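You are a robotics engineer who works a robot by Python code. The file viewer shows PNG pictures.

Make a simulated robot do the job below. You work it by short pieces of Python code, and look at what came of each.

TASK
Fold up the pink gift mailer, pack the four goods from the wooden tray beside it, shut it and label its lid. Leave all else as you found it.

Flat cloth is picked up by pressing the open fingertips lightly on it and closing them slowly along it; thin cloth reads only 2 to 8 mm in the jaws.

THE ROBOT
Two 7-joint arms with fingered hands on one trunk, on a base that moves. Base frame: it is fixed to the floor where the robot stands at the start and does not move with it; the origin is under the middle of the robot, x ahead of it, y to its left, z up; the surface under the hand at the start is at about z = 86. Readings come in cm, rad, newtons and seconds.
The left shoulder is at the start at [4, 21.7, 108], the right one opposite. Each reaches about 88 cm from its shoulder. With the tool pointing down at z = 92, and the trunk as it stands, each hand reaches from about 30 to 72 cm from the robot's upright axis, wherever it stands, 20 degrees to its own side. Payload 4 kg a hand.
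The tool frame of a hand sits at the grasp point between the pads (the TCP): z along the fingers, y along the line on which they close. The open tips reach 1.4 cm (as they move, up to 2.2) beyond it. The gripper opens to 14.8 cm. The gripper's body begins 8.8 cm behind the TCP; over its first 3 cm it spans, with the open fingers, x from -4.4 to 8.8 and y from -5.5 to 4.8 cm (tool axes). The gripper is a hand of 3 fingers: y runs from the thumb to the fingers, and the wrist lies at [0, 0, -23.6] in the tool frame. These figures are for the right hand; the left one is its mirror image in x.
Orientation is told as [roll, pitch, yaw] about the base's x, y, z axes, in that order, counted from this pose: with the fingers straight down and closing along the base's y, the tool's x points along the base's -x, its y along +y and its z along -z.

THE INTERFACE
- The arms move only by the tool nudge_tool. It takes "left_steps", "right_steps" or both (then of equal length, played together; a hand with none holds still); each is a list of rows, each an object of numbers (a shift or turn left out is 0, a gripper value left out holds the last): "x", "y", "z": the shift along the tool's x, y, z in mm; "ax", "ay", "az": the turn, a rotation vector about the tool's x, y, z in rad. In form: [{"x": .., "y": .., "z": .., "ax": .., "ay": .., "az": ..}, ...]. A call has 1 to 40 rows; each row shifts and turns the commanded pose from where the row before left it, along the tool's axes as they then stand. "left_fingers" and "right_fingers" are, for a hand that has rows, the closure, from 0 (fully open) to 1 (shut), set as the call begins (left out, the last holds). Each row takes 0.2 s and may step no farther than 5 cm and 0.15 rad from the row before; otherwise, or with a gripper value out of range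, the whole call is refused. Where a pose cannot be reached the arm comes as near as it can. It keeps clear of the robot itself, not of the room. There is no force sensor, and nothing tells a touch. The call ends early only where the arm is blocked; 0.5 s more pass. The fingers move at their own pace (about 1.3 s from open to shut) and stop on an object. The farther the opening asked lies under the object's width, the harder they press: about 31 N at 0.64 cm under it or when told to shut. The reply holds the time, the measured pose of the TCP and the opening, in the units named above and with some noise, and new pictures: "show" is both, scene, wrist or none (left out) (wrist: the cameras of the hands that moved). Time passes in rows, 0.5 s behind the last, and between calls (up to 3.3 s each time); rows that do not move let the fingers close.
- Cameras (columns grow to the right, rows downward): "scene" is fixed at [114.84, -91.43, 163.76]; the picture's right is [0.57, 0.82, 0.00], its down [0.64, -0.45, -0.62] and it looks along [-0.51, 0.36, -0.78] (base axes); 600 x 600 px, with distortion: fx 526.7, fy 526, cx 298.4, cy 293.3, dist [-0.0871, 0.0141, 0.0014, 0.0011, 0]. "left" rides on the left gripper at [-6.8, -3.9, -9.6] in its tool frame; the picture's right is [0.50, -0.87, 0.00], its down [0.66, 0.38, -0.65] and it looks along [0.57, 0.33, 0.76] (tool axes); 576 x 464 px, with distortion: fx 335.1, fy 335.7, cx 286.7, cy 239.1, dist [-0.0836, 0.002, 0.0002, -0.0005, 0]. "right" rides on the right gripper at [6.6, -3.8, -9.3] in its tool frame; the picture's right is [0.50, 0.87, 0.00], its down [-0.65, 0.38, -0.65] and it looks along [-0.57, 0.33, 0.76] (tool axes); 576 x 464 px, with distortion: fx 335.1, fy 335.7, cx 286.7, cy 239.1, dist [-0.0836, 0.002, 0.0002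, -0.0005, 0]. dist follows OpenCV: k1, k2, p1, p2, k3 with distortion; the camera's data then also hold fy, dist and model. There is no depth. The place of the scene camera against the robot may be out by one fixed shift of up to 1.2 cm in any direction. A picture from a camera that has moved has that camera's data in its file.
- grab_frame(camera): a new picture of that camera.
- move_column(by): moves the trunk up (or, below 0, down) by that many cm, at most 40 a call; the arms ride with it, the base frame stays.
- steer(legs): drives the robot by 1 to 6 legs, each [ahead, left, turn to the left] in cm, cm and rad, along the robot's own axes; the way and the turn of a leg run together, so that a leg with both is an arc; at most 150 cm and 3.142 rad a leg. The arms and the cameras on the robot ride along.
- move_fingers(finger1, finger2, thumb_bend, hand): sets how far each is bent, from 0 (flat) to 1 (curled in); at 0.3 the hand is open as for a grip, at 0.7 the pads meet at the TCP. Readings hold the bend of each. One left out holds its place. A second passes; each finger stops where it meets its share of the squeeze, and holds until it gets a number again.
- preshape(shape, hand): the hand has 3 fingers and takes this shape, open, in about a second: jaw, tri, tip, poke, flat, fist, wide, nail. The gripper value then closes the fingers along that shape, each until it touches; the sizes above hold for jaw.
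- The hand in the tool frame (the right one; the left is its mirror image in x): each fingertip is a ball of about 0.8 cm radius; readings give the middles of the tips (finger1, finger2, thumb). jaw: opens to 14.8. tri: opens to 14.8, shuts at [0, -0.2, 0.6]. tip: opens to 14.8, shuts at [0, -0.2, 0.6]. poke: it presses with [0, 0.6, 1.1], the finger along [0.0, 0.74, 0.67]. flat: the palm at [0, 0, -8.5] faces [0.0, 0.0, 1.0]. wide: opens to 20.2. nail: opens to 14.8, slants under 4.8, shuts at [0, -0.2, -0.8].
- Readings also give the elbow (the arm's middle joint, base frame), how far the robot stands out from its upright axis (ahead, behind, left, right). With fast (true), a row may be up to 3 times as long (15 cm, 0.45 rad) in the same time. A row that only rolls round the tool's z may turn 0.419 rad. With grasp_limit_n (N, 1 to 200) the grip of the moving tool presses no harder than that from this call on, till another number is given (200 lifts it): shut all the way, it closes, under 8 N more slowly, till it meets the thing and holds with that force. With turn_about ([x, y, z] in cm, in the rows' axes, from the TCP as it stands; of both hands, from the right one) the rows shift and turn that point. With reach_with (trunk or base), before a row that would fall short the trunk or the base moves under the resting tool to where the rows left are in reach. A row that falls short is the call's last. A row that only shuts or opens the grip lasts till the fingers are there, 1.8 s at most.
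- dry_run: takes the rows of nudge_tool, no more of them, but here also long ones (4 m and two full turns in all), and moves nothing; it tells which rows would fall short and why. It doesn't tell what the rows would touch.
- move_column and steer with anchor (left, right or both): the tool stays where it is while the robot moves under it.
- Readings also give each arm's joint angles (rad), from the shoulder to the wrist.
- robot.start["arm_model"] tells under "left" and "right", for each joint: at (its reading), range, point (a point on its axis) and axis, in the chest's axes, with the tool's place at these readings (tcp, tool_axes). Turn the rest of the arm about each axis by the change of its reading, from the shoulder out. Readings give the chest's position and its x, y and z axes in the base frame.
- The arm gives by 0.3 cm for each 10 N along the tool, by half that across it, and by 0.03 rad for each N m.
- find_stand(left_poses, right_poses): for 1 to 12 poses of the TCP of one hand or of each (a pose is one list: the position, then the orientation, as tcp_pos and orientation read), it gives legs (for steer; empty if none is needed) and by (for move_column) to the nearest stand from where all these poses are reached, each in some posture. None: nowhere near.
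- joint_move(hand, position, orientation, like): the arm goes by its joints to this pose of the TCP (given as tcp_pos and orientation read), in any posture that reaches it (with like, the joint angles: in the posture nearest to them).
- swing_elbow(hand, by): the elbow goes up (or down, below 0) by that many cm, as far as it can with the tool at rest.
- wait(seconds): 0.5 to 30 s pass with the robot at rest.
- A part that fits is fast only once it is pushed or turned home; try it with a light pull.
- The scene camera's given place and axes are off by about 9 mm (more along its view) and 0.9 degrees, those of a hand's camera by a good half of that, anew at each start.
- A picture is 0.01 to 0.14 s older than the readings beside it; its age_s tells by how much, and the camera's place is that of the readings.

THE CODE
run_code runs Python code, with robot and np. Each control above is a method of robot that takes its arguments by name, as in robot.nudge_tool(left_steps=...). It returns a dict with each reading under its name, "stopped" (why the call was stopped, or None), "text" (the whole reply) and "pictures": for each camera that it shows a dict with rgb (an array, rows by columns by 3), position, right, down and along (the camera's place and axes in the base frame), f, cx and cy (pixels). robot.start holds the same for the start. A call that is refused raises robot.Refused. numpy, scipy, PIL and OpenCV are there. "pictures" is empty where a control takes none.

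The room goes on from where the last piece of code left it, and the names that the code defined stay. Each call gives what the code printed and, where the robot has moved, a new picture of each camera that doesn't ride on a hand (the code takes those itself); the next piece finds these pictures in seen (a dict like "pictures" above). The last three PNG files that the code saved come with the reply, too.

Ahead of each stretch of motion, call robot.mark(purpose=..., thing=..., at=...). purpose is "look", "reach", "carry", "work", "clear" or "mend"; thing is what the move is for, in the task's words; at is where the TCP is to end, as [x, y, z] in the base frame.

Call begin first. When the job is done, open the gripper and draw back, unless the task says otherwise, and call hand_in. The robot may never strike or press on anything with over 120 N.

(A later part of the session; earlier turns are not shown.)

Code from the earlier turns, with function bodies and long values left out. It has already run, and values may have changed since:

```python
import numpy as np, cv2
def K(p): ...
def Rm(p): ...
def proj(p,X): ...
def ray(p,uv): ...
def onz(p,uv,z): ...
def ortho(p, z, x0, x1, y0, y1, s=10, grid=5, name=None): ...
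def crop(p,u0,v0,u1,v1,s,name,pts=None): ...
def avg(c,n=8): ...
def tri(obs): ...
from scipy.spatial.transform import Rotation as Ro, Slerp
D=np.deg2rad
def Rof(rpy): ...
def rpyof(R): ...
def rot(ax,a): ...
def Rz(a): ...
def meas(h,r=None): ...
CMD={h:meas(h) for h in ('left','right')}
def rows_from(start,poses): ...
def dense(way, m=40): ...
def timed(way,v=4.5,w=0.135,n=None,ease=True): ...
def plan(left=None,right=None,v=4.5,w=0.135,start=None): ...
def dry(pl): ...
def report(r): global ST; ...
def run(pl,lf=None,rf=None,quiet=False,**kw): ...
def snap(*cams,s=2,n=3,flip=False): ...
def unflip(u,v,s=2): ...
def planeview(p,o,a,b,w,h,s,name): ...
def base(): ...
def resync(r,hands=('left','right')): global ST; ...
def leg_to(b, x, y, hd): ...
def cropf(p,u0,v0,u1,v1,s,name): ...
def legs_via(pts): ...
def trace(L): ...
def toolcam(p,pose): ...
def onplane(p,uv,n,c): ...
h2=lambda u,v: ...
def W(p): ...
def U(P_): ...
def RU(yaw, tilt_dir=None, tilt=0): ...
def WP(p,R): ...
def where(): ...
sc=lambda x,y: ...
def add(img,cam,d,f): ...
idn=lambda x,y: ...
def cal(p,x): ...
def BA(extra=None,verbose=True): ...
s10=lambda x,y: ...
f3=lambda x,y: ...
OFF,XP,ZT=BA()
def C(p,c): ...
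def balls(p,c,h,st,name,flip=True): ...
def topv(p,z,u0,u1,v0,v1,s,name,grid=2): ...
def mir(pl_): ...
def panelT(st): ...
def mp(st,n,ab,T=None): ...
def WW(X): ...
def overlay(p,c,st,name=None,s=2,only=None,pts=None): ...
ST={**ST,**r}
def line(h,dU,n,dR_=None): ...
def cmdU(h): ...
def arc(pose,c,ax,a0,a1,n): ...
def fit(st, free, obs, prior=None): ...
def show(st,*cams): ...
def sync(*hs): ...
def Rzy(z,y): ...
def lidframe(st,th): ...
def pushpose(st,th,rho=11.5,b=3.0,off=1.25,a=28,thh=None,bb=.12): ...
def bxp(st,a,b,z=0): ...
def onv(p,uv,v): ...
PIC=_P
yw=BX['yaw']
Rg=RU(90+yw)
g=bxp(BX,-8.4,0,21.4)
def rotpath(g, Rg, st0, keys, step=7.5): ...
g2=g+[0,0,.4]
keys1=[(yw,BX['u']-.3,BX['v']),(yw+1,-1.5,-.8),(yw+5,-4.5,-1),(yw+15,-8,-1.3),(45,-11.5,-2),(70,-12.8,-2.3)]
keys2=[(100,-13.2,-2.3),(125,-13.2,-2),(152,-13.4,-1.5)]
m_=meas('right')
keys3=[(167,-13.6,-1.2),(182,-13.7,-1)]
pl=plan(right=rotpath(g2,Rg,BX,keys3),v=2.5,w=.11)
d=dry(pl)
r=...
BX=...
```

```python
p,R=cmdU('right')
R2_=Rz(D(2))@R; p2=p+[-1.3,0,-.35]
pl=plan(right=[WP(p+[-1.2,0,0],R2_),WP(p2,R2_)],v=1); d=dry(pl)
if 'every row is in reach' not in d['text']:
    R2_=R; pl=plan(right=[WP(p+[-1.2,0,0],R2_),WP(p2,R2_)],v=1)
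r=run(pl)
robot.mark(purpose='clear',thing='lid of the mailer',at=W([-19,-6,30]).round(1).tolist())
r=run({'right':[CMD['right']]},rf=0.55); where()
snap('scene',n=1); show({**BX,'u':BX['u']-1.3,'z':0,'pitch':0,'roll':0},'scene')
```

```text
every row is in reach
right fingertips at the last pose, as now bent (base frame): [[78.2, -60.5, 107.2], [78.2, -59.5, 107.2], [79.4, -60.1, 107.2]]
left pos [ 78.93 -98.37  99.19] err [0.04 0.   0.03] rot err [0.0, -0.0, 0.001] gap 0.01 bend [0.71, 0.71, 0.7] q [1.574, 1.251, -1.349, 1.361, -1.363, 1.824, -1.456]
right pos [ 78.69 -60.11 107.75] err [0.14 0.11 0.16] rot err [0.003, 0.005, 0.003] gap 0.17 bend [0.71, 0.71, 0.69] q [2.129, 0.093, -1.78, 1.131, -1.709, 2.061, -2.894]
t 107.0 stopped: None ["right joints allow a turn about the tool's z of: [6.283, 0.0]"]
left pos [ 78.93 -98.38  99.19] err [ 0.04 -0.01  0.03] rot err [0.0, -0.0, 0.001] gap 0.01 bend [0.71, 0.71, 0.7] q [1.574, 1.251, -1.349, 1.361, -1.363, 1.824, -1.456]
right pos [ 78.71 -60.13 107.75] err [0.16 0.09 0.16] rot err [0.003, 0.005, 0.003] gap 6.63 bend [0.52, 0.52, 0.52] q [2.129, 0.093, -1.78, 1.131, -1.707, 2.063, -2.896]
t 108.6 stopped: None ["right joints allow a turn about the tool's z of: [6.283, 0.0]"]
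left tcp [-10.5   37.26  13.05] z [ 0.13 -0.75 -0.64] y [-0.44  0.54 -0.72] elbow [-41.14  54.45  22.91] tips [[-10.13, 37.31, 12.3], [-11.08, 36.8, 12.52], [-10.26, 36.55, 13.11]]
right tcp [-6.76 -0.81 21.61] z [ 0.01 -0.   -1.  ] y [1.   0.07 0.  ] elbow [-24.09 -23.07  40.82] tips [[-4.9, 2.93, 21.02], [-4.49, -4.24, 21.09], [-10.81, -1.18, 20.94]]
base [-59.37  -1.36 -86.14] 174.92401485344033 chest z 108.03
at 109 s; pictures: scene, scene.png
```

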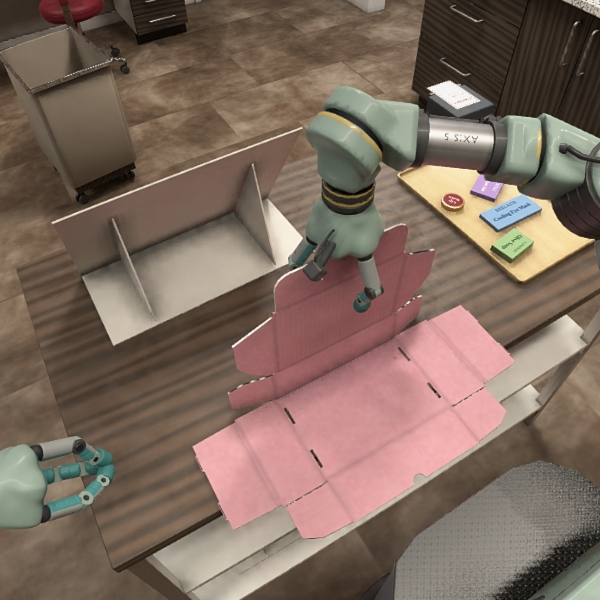

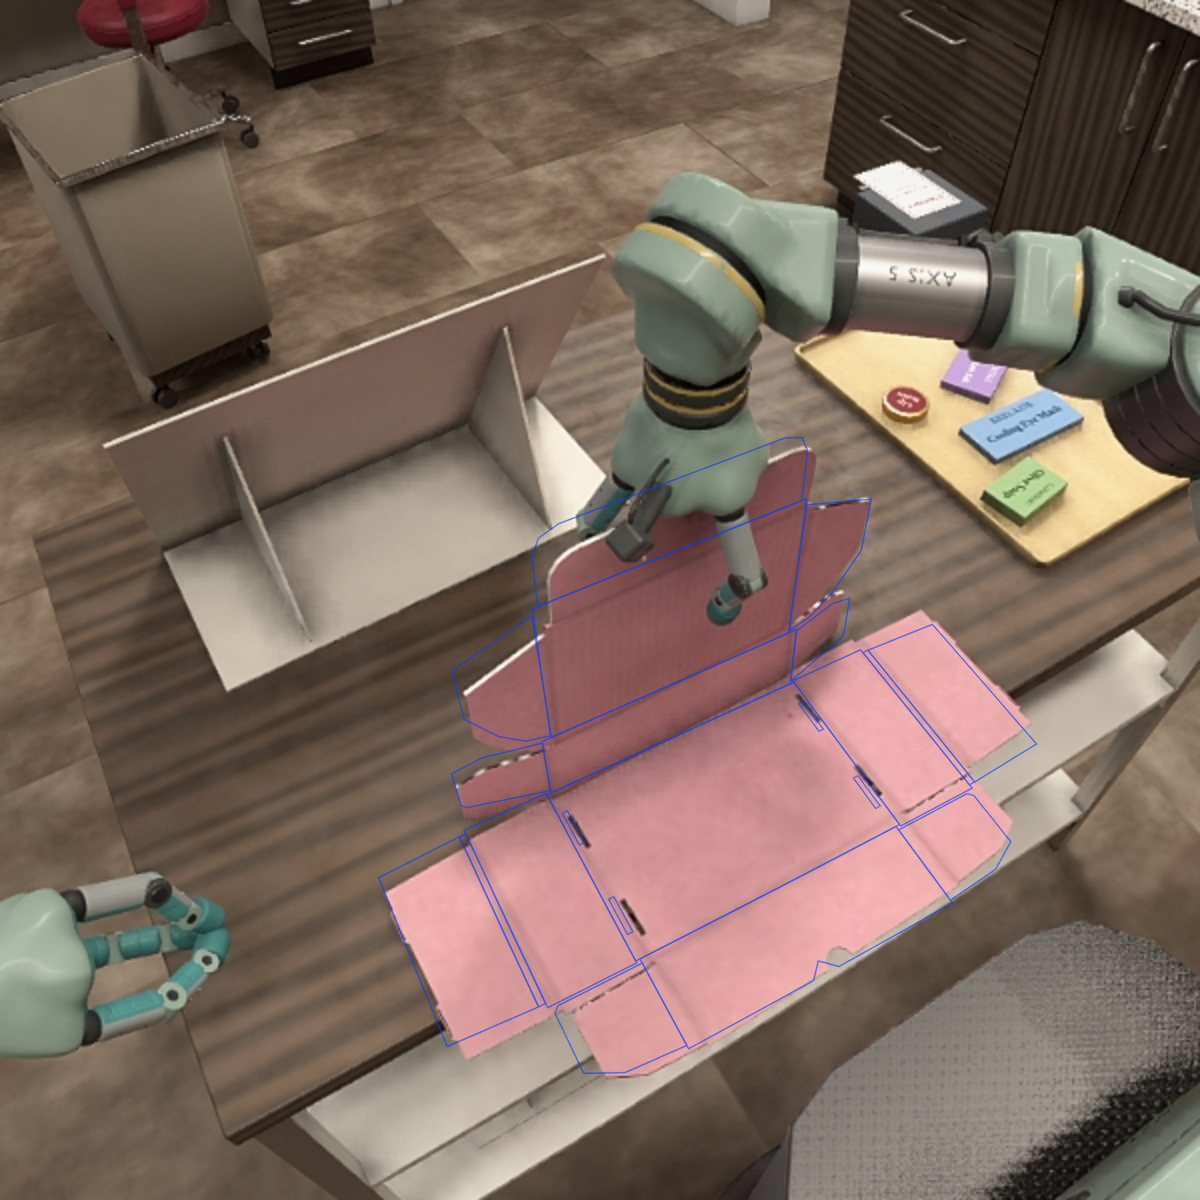

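```python
BX=fit({**BX,'B':86,'lid':4,'yaw':180,'u':-15,'z':0,'pitch':0,'roll':0},['u','v','yaw'],[
 ('scene','iM',(-7.08,-26.53),(386,892)),('scene','iM',(7.08,-26.53),(467,1058)),('scene','iP',(-7.08,26.53),(922,610)),('scene','iP',(7.08,26.53),(1029,725)),
 ('scene','eFM',(13,-18.75),(606,1077)),('scene','eFP',(13,18.75),(1011,826)),('scene','F',(13.8,0),(836,947))])
r=robot.preshape(shape='flat',hand='left'); report(r); sync('left','right'); print(ST['left_fingertips'])
TIP2={'right':np.array([-1.7,1.0,1.5]),'left':np.array([1.7,1.0,1.5])}
def tippose(h,c,er,ew,en,er2,en2,rho,w,off=1.25,a=28,bb=.12):
    d=np.cos(D(a))*ew+np.sin(D(a))*en2-bb*er2
    R=Rzy(d,en2)@Rz(D(-60 if h=='right' else 60))
    return c+rho*er+w*ew-off*en-R@TIP2[h],R
def Fpose(st,th,rho=5.7,b=-5,off=1.25,k=.8,bb=.12):
    Q=Rz(D(st['yaw'])); f=lambda t:(Q@[np.cos(D(t)),0,np.sin(D(t))],Q@[-np.sin(D(t)),0,np.cos(D(t))])
    er,en=f(th); er2,en2=f(th*k)
    return tippose('left',bxp(st,7.65,0,.1),er,Q@[0,1,0],en,er2,en2,rho,b,off,bb=bb)
pF,RF=Fpose(BX,0,off=2.3); print(pF,RF[:,2],pF-23.6*RF[:,2],pF+RF@[-6.8,-3.9,-9.6])
pl0,Rl0=cmdU('left'); Rs=Slerp([0,1],Ro.from_matrix([Rl0,RF]))([.45,.8]).as_matrix()
pr0,Rr0=cmdU('right')
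pl=plan(left=[WP([-25,33,11],Rs[0]),WP([-29.5,28,0],Rs[1]),WP(pF+[0,14,-1.5],RF),WP(pF,RF)],
        right=[WP(pr0+[0,0,4.5],Rr0),WP(pr0+[-1,0,9.5],Rr0),WP([-15,-3,32],RU(235)),WP([-20,-6,28],RU(170)),WP([-20,-7,22],RU(100,90,6)),WP([-18,-6,17],RU(45,90,10))])
print(len(pl['left'])); d=dry(pl)
```

```text
{'u': (-14.99, 0.08), 'v': (-0.92, 0.08), 'yaw': (179.92, 0.18)}
res [0.1 0.1 0.6 0.9 0.2 2.  2.6]
left pos [ 78.93 -98.38  99.18] err [ 0.04 -0.01  0.02] rot err [0.0, 0.0, 0.0] gap 14.21 bend [0.62, 0.62, 0.79] q [1.574, 1.251, -1.349, 1.361, -1.363, 1.824, -1.456]
right pos [ 78.71 -60.13 107.74] err [0.16 0.09 0.15] rot err [0.003, 0.005, 0.003] gap 6.63 bend [0.52, 0.52, 0.52] q [2.129, 0.093, -1.78, 1.131, -1.707, 2.063, -2.896]
t 109.5 stopped: None []
[[-1.15, 1.27, 1.3], [1.33, 0.75, 1.37], [0.04, 3.2, -0.89]]
[-28.37   4.51  -4.64] [ 0.12 -0.88  0.47] [-31.15  25.2  -15.64] [-29.04   9.3  -16.05]
33
right hand would fall short: row 2 (row 2: joint 7 at its end (1 is at the shoulder); short by 3.1 cm and 0.017 rad; another posture of the arm reaches the last pose; with reach_with the robot looks for a place from which the rows are in reach)
left fingertips at the last pose, as now bent (base frame): [[101.3, -65.9, 81.7], [99.8, -66.8, 83.4], [102.6, -68.7, 82.4]]
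right fingertips at the last pose, as now bent (base frame): [[94.4, -55.4, 102.3], [88.8, -59.9, 103.2], [87.7, -53.0, 102.0]]
at 110 s; pictures: scene
```

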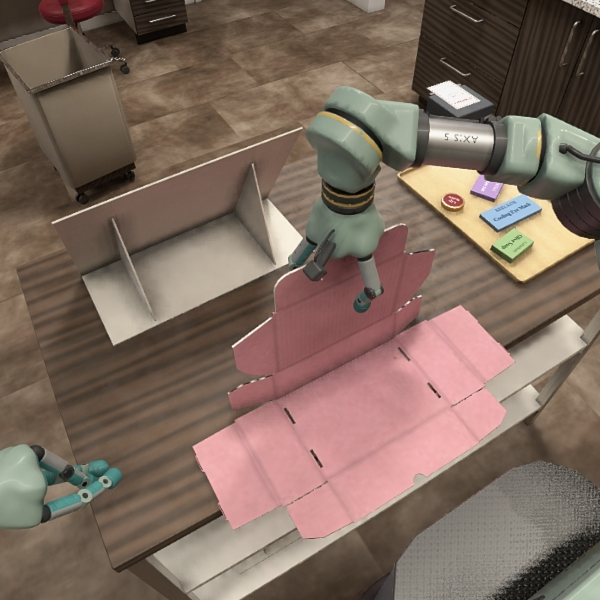

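```python
pl=plan(left=[WP([-25,33,11],Rs[0]),WP([-29.5,28,0],Rs[1]),WP(pF+[0,14,-1.5],RF),WP(pF,RF)],
        right=[WP(pr0+[-.2,0,4.5],Rz(D(-9))@Rr0),WP(pr0+[-1,0,9.3],Rz(D(-17))@Rr0),WP([-15,-3,32],RU(225)),WP([-20,-6,28],RU(165)),WP([-20,-7,22],RU(100,90,6)),WP([-18,-6,17],RU(45,90,10))])
print(len(pl['left'])); d=dry(pl)
robot.mark(purpose='reach',thing='pink gift mailer: under the front wall, and the floor to hold it',at=W(pF).round(1).tolist())
if 'every row is in reach' in d['text']:
    r=run(pl); r=robot.preshape(shape='flat',hand='right'); report(r); sync('left','right'); where(); print(ST['left_fingertips'],ST['right_fingertips']); snap('left','right','scene',flip=True,n=1); show(BX,'scene','left','right')
```

```text
31
every row is in reach
left fingertips at the last pose, as now bent (base frame): [[101.3, -65.9, 81.7], [99.8, -66.7, 83.4], [102.6, -68.7, 82.4]]
right fingertips at the last pose, as now bent (base frame): [[94.4, -55.4, 102.4], [88.8, -59.9, 103.2], [87.7, -53.0, 102.0]]
left pos [ 99.79 -67.25  81.52] err [0.05 0.17 0.02] rot err [0.001, -0.002, 0.001] gap 14.21 bend [0.61, 0.61, 0.76] q [0.728, 0.838, -1.798, 1.817, 0.213, 1.262, -1.295]
right pos [ 90.29 -56.09 103.11] err [-0.09 -0.09 -0.03] rot err [0.0, -0.006, -0.001] gap 6.63 bend [0.52, 0.52, 0.52] q [1.869, 0.469, -1.351, 1.885, -1.852, 2.012, 1.618]
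t 117.0 stopped: None ["left joints allow a turn about the tool's z of: [2.967, -1.222]", "right joints allow a turn about the tool's z of: [1.745, -4.538]"]
left pos [ 99.79 -67.25  81.51] err [0.05 0.17 0.01] rot err [0.001, -0.002, 0.001] gap 14.21 bend [0.61, 0.61, 0.76] q [0.728, 0.838, -1.798, 1.817, 0.213, 1.262, -1.295]
right pos [ 90.29 -56.09 103.09] err [-0.09 -0.09 -0.05] rot err [0.0, -0.006, -0.001] gap 0.0 bend [0.6, 0.59, 0.78] q [1.869, 0.469, -1.351, 1.885, -1.852, 2.012, 1.618]
t 117.9 stopped: None []
left tcp [-28.4    4.34  -4.63] z [ 0.12 -0.88  0.47] y [-0.89  0.12  0.44] elbow [-38.65  45.63   1.57] tips [[-29.8, 2.73, -4.4], [-28.3, 3.89, -2.57], [-31.64, 5.7, -3.67]]
right tcp [-17.92  -5.9   16.95] z [-0.01  0.17 -0.98] y [-0.71  0.7   0.13] elbow [-23.18 -36.56  32.72] tips [[-19.88, -5.72, 15.5], [-17.36, -3.68, 15.77], [-20.16, -3.9, 18.19]]
base [-59.37  -1.36 -86.14] 174.92401485344033 chest z 108.12
[[-1.2, 1.16, 1.35], [1.41, 0.77, 1.37], [-0.06, 3.46, -1.13]] [[1.44, 1.33, 1.47], [-1.8, 1.0, 1.54], [0.05, 3.13, -0.86]]
at 118 s; pictures: scene, scene.png, left.png, right.png
```

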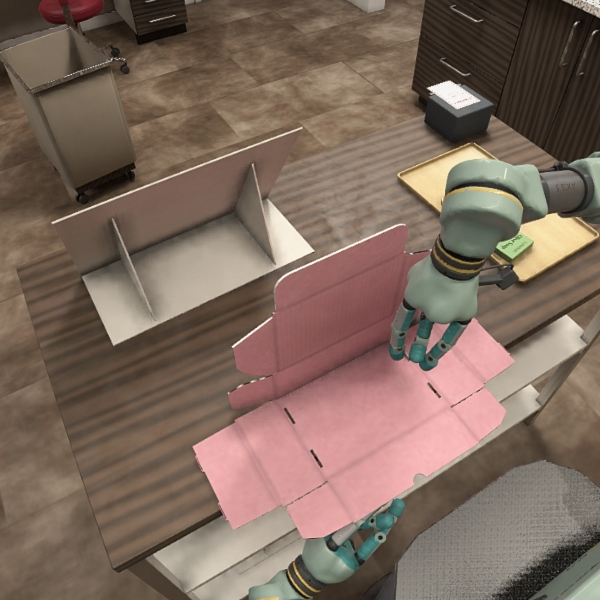

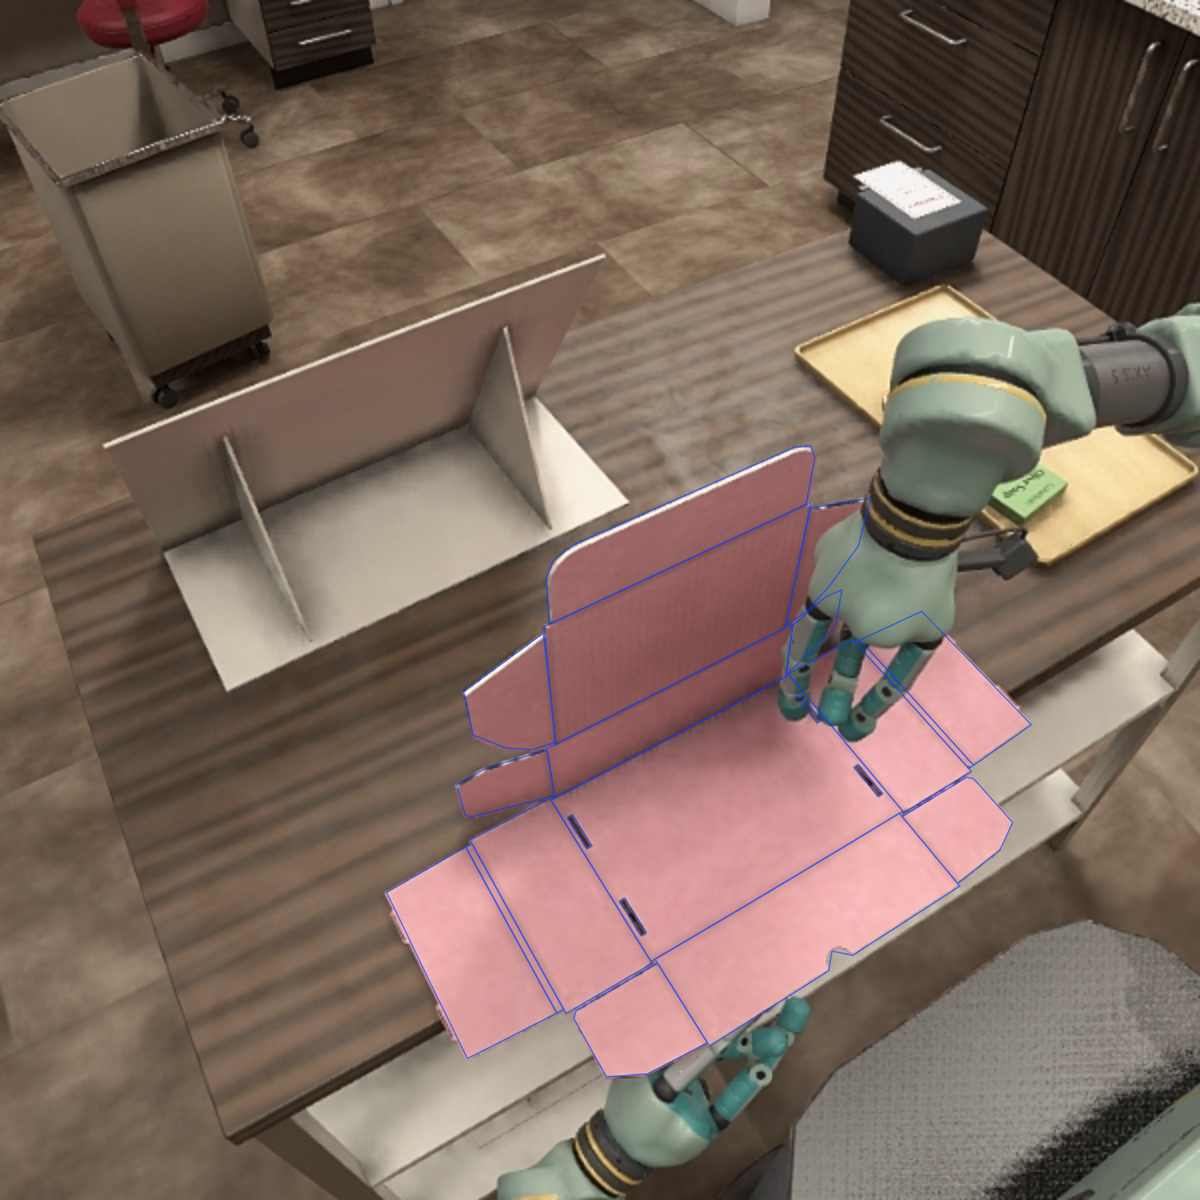

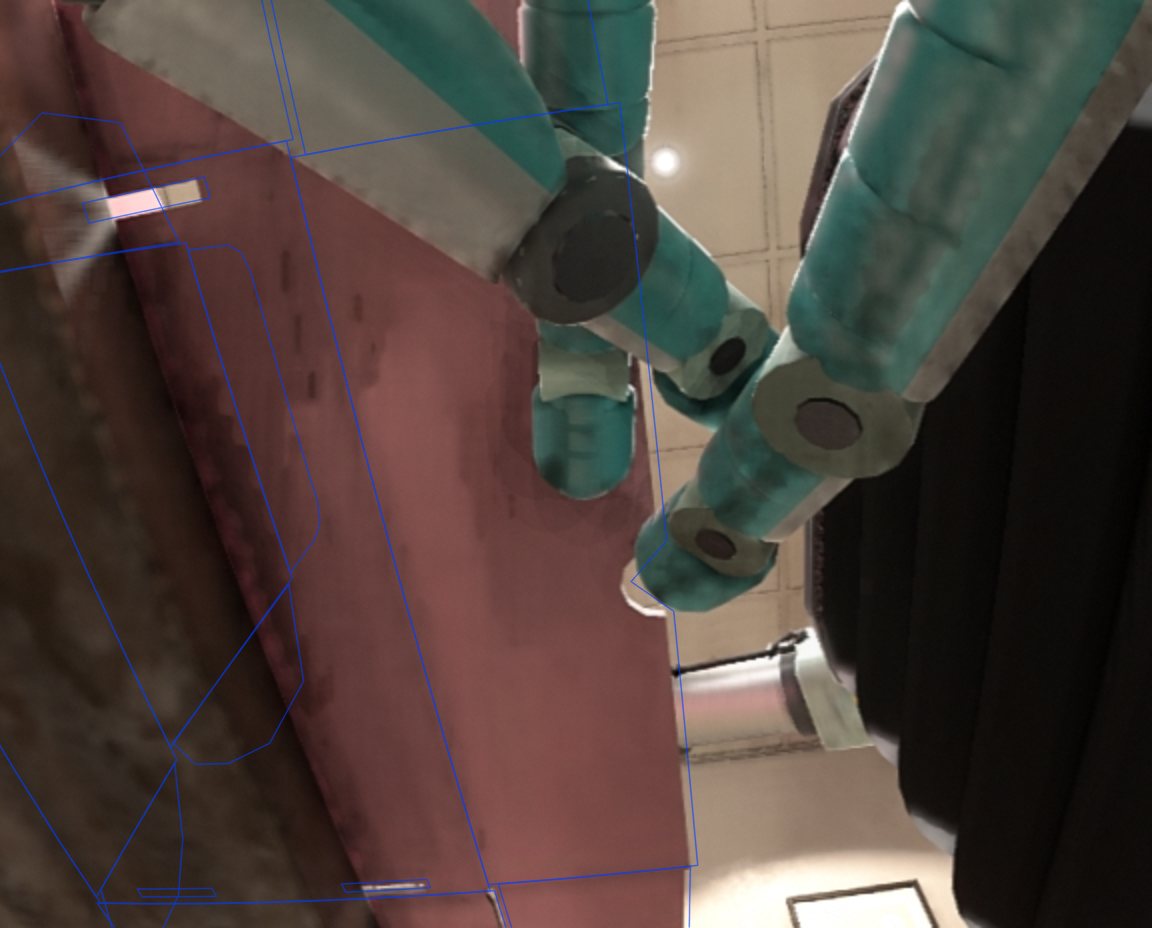

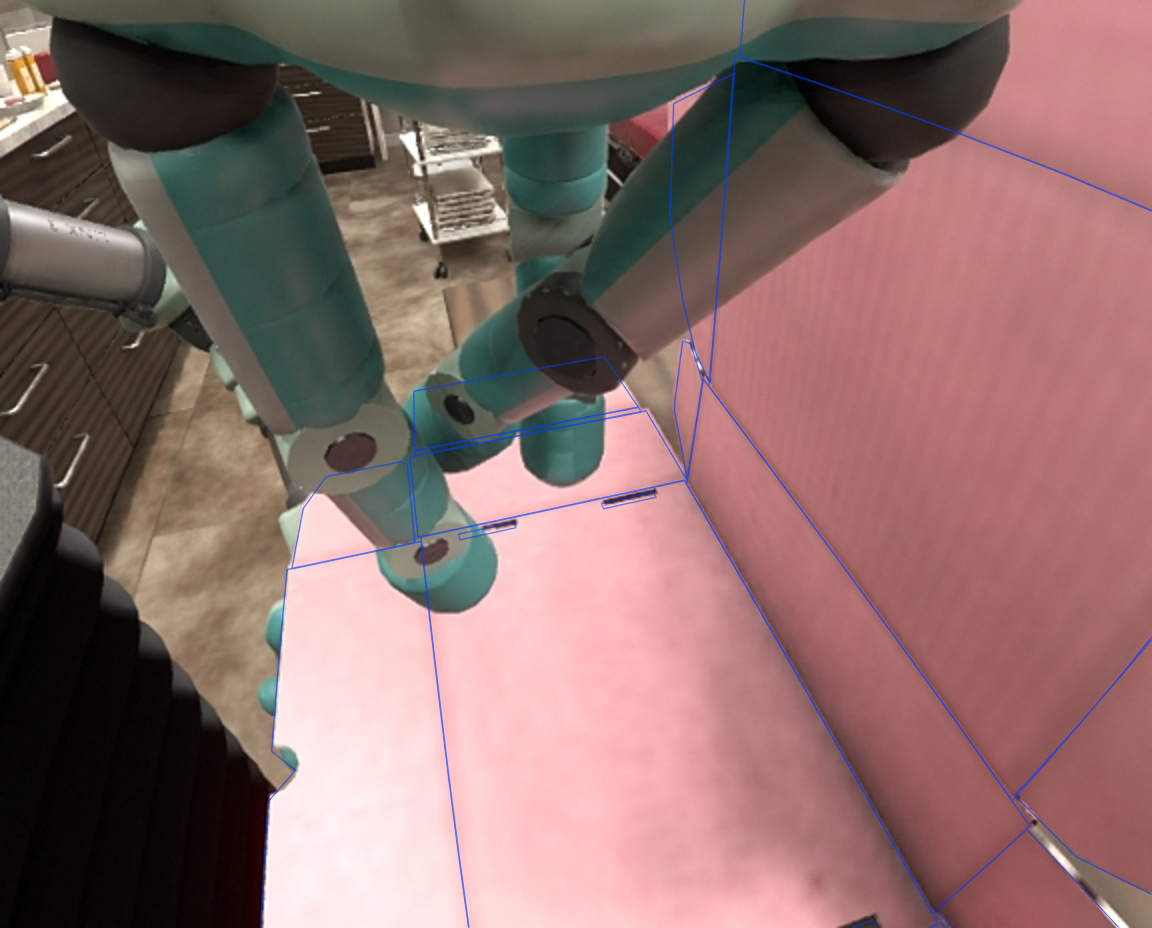

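```python
TIP2['left']=np.array([1.41,.77,1.37])
Rh=RU(3,90,15); tips=np.array(ST['right_fingertips'])[:2]; off_=(tips@Rh.T); print(off_)
tipc=off_.mean(0); H0=bxp(BX,-1.5,2,0.95)-tipc; print(H0)
pl=plan(right=[WP(H0+[-1.5,-1.5,7],RU(15,90,14)),WP(H0+[0,0,.6],Rh)])
pl['right']+=[WP(H0+[0,0,z],Rh) for z in (.1,-.3,-.7,-1.0)]
robot.mark(purpose='work',thing='pink gift mailer: hold the floor, fold the front wall',at=W(Fpose(BX,140)[0]).round(1).tolist())
foldF=[WP(*Fpose(BX,t)) for t in np.arange(-4,141,8)]
d=dry({'left':foldF}); d=dry(pl)
r=run(pl); where(); print(ST['right_fingertips'])
```

```text
[[-1.51  1.59 -1.1 ]
 [ 1.75  1.45 -1.2 ]]
[-13.61  -4.44   2.1 ]
left hand would fall short: row 12, 13, 14, 15, 16, 17 (row 12: joint 4 at its end (1 is at the shoulder); short by 0.4 cm and 0.052 rad; another posture of the arm reaches the last pose; with reach_with the robot looks for a place from which the rows are in reach)
left fingertips at the last pose, as now bent (base frame): [[91.8, -65.1, 92.9], [90.5, -66.2, 90.8], [90.2, -67.9, 94.2]]
every row is in reach
right fingertips at the last pose, as now bent (base frame): [[87.2, -58.8, 86.2], [83.9, -58.4, 86.1], [85.8, -59.8, 89.0]]
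left pos [ 99.84 -67.27  81.5 ] err [ 0.05 -0.02 -0.01] rot err [-0.001, 0.002, -0.001] gap 14.21 bend [0.61, 0.61, 0.76] q [0.728, 0.838, -1.798, 1.812, 0.211, 1.265, -1.293]
right pos [ 85.75 -57.1   88.3 ] err [-0.12  0.05  1.06] rot err [-0.016, 0.015, -0.004] gap 14.21 bend [0.61, 0.61, 0.79] q [1.484, 0.497, -1.354, 1.899, -2.114, 1.789, 2.363]
t 120.5 stopped: None ["right joints allow a turn about the tool's z of: [1.047, -5.411]"]
left tcp [-28.45   4.36  -4.64] z [ 0.12 -0.88  0.47] y [-0.89  0.12  0.44] elbow [-38.2   45.35   1.8 ] tips [[-29.86, 2.75, -4.42], [-28.36, 3.9, -2.58], [-31.69, 5.72, -3.68]]
right tcp [-13.49  -4.47   2.16] z [ 0.01  0.28 -0.96] y [-0.05  0.96  0.27] elbow [-21.72 -37.54  19.75] tips [[-14.84, -2.9, 1.12], [-12.2, -3.17, 0.95], [-13.61, -1.55, 4.12]]
base [-59.38  -1.36 -86.14] 174.92401485344033 chest z 108.11
[[1.31, 1.3, 1.42], [-1.31, 0.85, 1.54], [-0.07, 3.35, -1.08]]
at 120 s; pictures: scene
```

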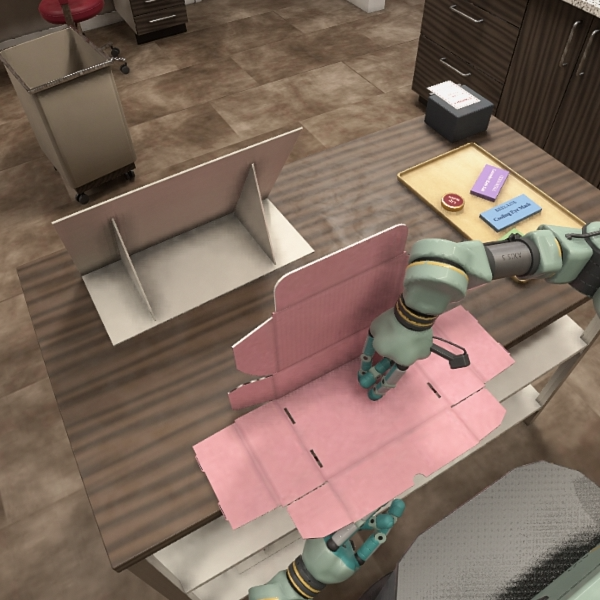

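```python
def Fpose(st,th,rho=5.7,b=-8,off=1.25,k=.8,bb=.05,a=22):
    Q=Rz(D(st['yaw'])); f=lambda t:(Q@[np.cos(D(t)),0,np.sin(D(t))],Q@[-np.sin(D(t)),0,np.cos(D(t))])
    er,en=f(th); er2,en2=f(th*k)
    return tippose('left',bxp(st,7.65,0,.1),er,Q@[0,1,0],en,er2,en2,rho,b,off,a=a,bb=bb)
sync('left')
foldF=[WP(*Fpose(BX,t)) for t in np.arange(-4,141,8)]
d=dry({'left':foldF})
if 'every row is in reach' in d['text']:
    r=run({'left':foldF[:12]}); where(); snap('left','right','scene',flip=True,n=1); show({**BX,'F':84},'scene','left','right')
```

```text
every row is in reach
left fingertips at the last pose, as now bent (base frame): [[91.4, -68.4, 93.0], [90.1, -69.2, 90.8], [89.6, -71.3, 94.0]]
left pos [ 97.56 -70.58  91.  ] err [ 0.14 -0.11 -0.07] rot err [0.004, -0.002, -0.005] gap 14.21 bend [0.61, 0.59, 0.76] q [1.192, 1.206, -2.025, 2.414, 1.051, 0.606, -0.368]
right pos [ 85.62 -57.08  88.3 ] err [-0.25  0.07  1.06] rot err [-0.018, 0.021, -0.006] gap 0.0 bend [0.63, 0.59, 0.79] q [1.482, 0.499, -1.353, 1.899, -2.117, 1.784, 2.363]
t 123.4 stopped: None ["left joints allow a turn about the tool's z of: [5.061, -3.491]"]
left tcp [-26.49   7.86   4.86] z [ 0.36 -0.93  0.1 ] y [0.09 0.14 0.99] elbow [-41.84  53.61  14.77] tips [[-27.02, 6.36, 6.3], [-24.37, 7.07, 5.68], [-26.63, 9.39, 8.16]]
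right tcp [-13.36  -4.48   2.16] z [ 0.02  0.28 -0.96] y [-0.05  0.96  0.28] elbow [-21.89 -37.37  19.67] tips [[-14.17, -3.28, 1.09], [-11.7, -3.15, 0.99], [-13.48, -1.56, 4.13]]
base [-59.38  -1.36 -86.14] 174.92401485344033 chest z 108.01
at 123 s; pictures: scene, scene.png, left.png, right.png
```

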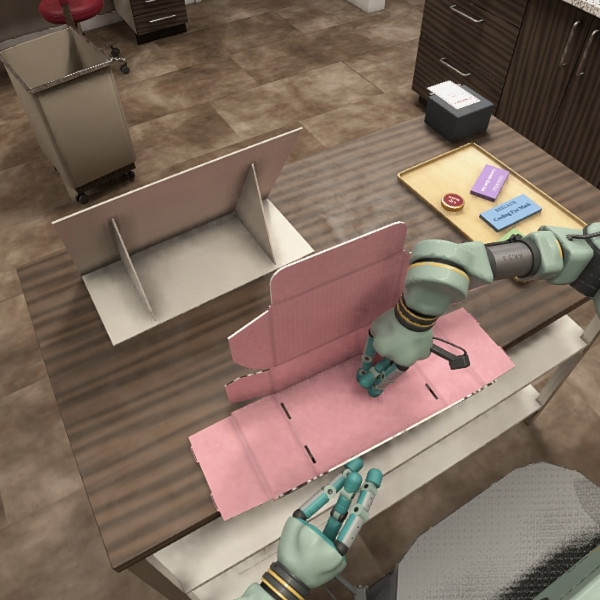

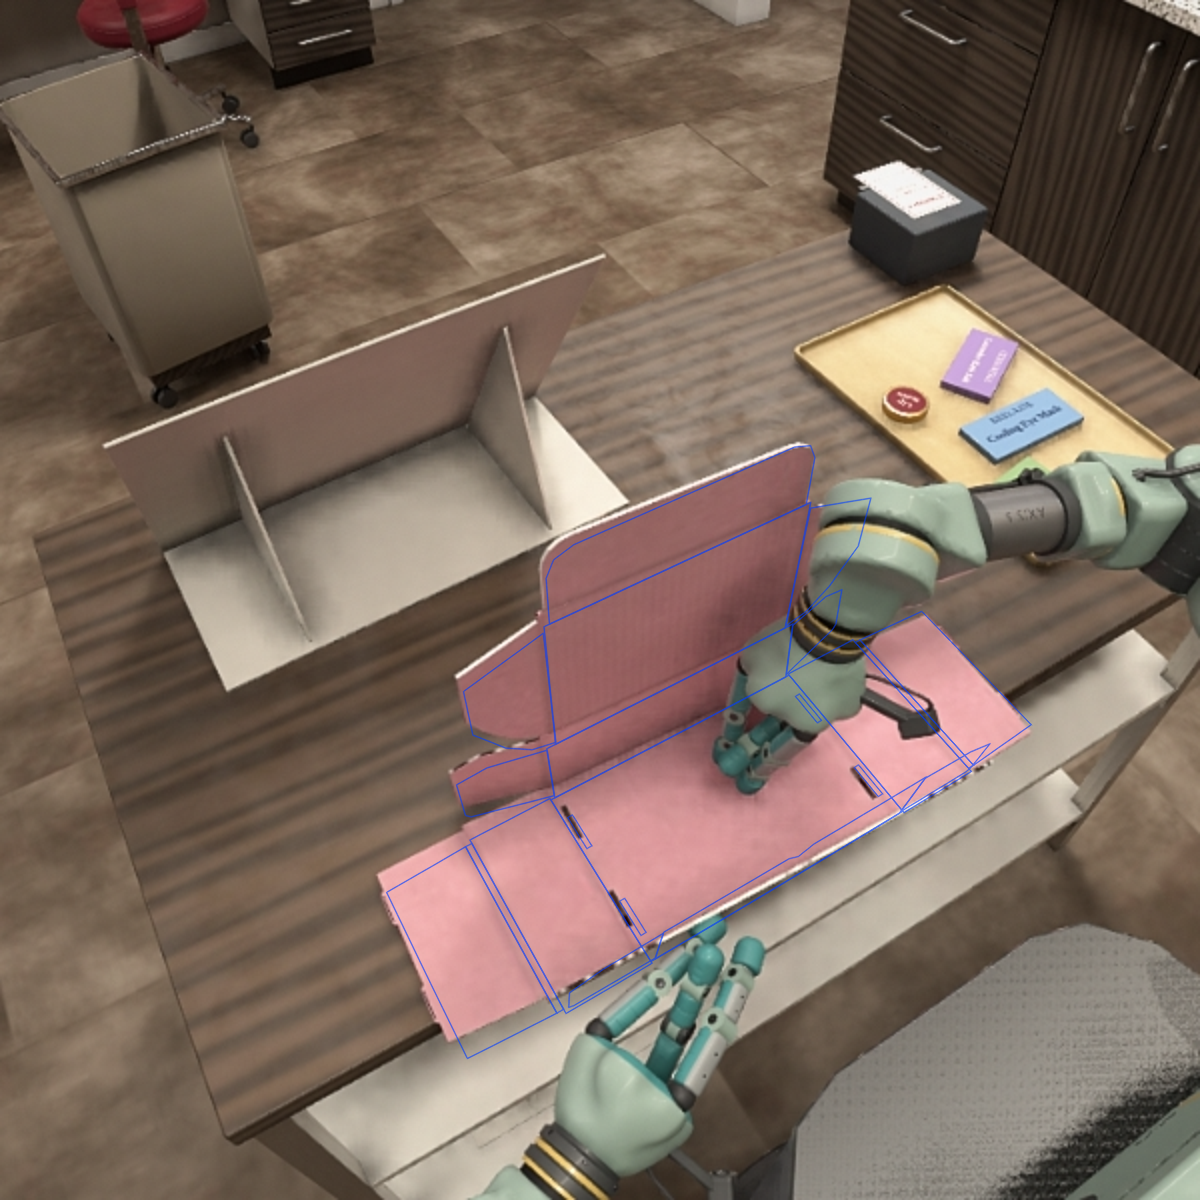

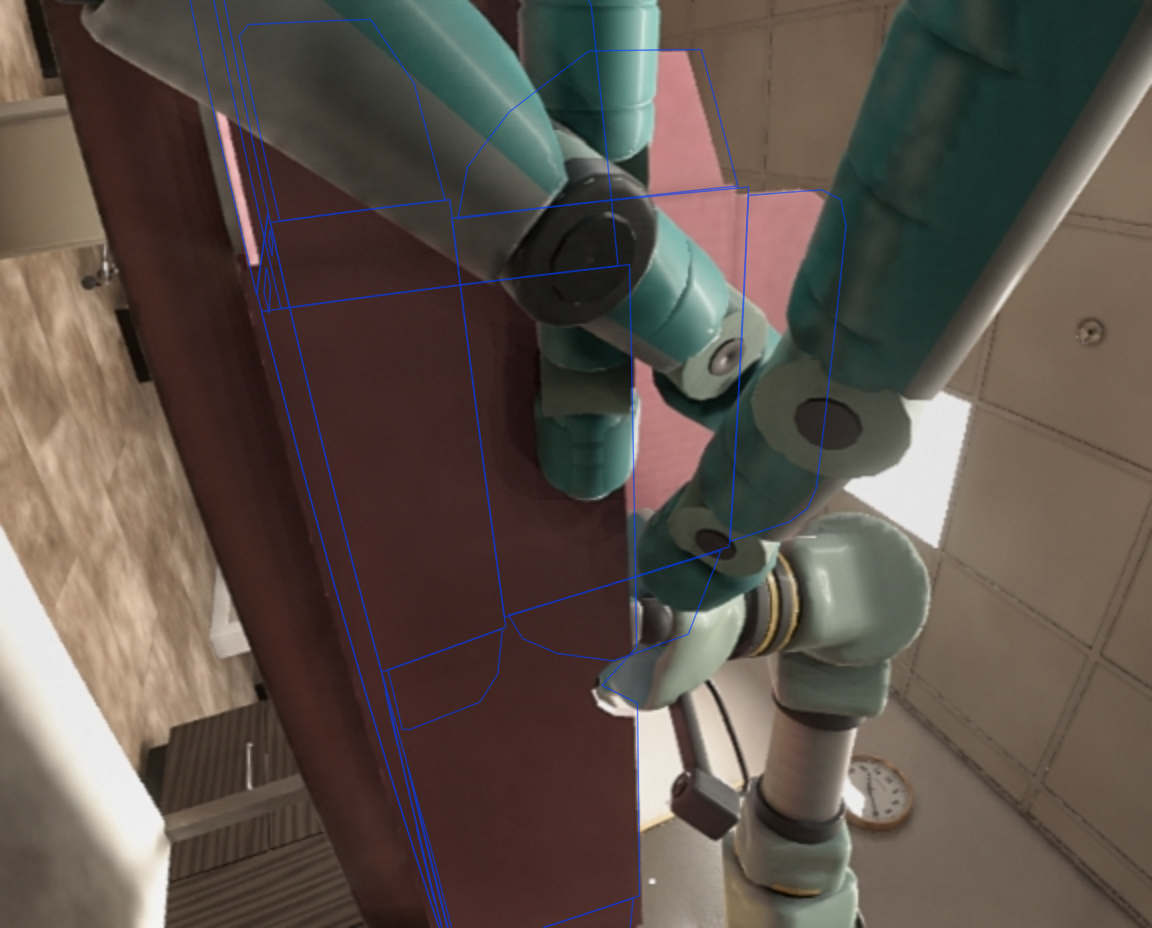

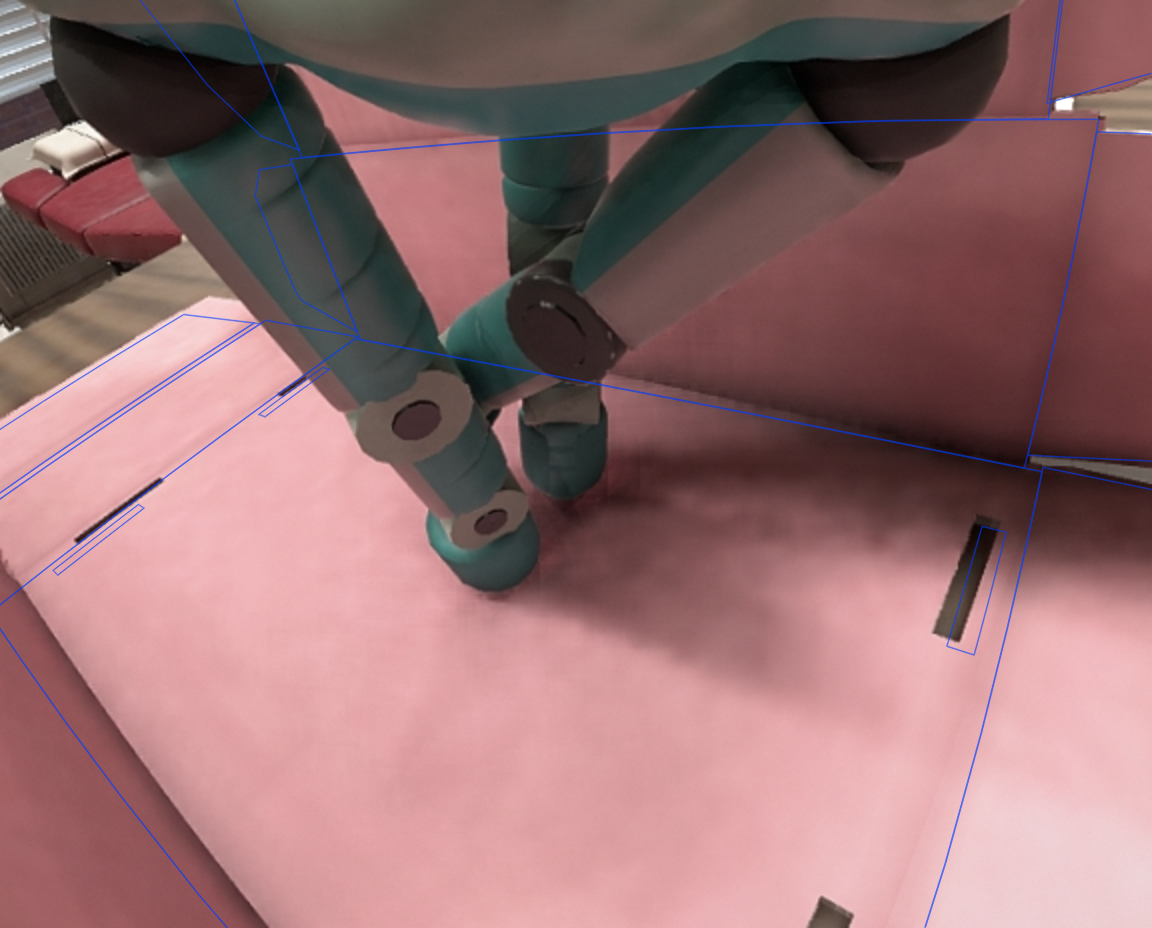

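```python
BX=fit({**BX,'F':78},['u','v','yaw','F'],[
 ('scene','iM',(-7.08,-26.53),(377,876)),('scene','iM',(7.08,-26.53),(449,1040)),('scene','iP',(7.08,26.53),(1030,731)),
 ('right','base',(-5.6,11.22),(989,517)),('right','base',(-2.5,11.22),(946,637)),('right','base',(2.5,11.22),(837,903)),('right','base',(2.5,-11.22),(161,480)),('right','base',(5.6,-11.22),(77,542)),
 ('left','F',(13.8,0),(593,697)),('left','F',(14.85,11.5),(642,915))])
foldF=[WP(*Fpose(BX,t,rho=5.5,b=np.interp(t,[84,125],[-8,-6]))) for t in np.linspace(BX['F']+3,141,10)[1:]]
pl=plan(left=foldF,v=1.2); print(len(pl['left']))
d=dry(pl)
if 'every row is in reach' in d['text']:
    r=run(pl); where(); snap('left','right','scene',flip=True,n=1); show({**BX,'F':140},'scene','left','right')
```

```text
{'u': (-14.35, 0.05), 'v': (-0.56, 0.05), 'yaw': (177.77, 0.18), 'F': (72.94, 1.13)}
res [0.4 0.8 0.9 0.6 0.3 0.5 0.7 0.7 3.7 1.4]
9
every row is in reach
left fingertips at the last pose, as now bent (base frame): [[90.7, -66.9, 92.9], [89.3, -67.5, 90.6], [88.8, -69.7, 93.8]]
left pos [ 91.37 -68.55  91.73] err [ 0.06 -0.08  0.21] rot err [0.003, 0.003, -0.006] gap 14.21 bend [0.61, 0.62, 0.76] q [1.716, 1.08, -2.236, 2.339, 1.285, 0.278, 0.686]
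right pos [ 85.53 -57.11  88.4 ] err [-0.34  0.04  1.16] rot err [-0.02, 0.023, -0.005] gap 0.0 bend [0.61, 0.61, 0.79] q [1.489, 0.496, -1.349, 1.895, -2.114, 1.789, 2.363]
t 125.9 stopped: None ["left joints allow a turn about the tool's z of: [6.283, -2.443]"]
left tcp [-20.14   6.41   5.59] z [ 0.28 -0.94 -0.19] y [0.77 0.11 0.63] elbow [-36.21  51.69  22.61] tips [[-19.55, 4.88, 6.97], [-18.43, 5.53, 4.78], [-17.83, 7.82, 8.02]]
right tcp [-13.27  -4.44   2.26] z [ 0.02  0.28 -0.96] y [-0.05  0.96  0.28] elbow [-21.35 -37.42  19.62] tips [[-14.45, -3.04, 1.08], [-11.87, -3.34, 1.1], [-13.4, -1.53, 4.23]]
base [-59.37  -1.36 -86.14] 174.92401485344033 chest z 107.75
at 126 s; pictures: scene, scene.png, left.png, right.png
```

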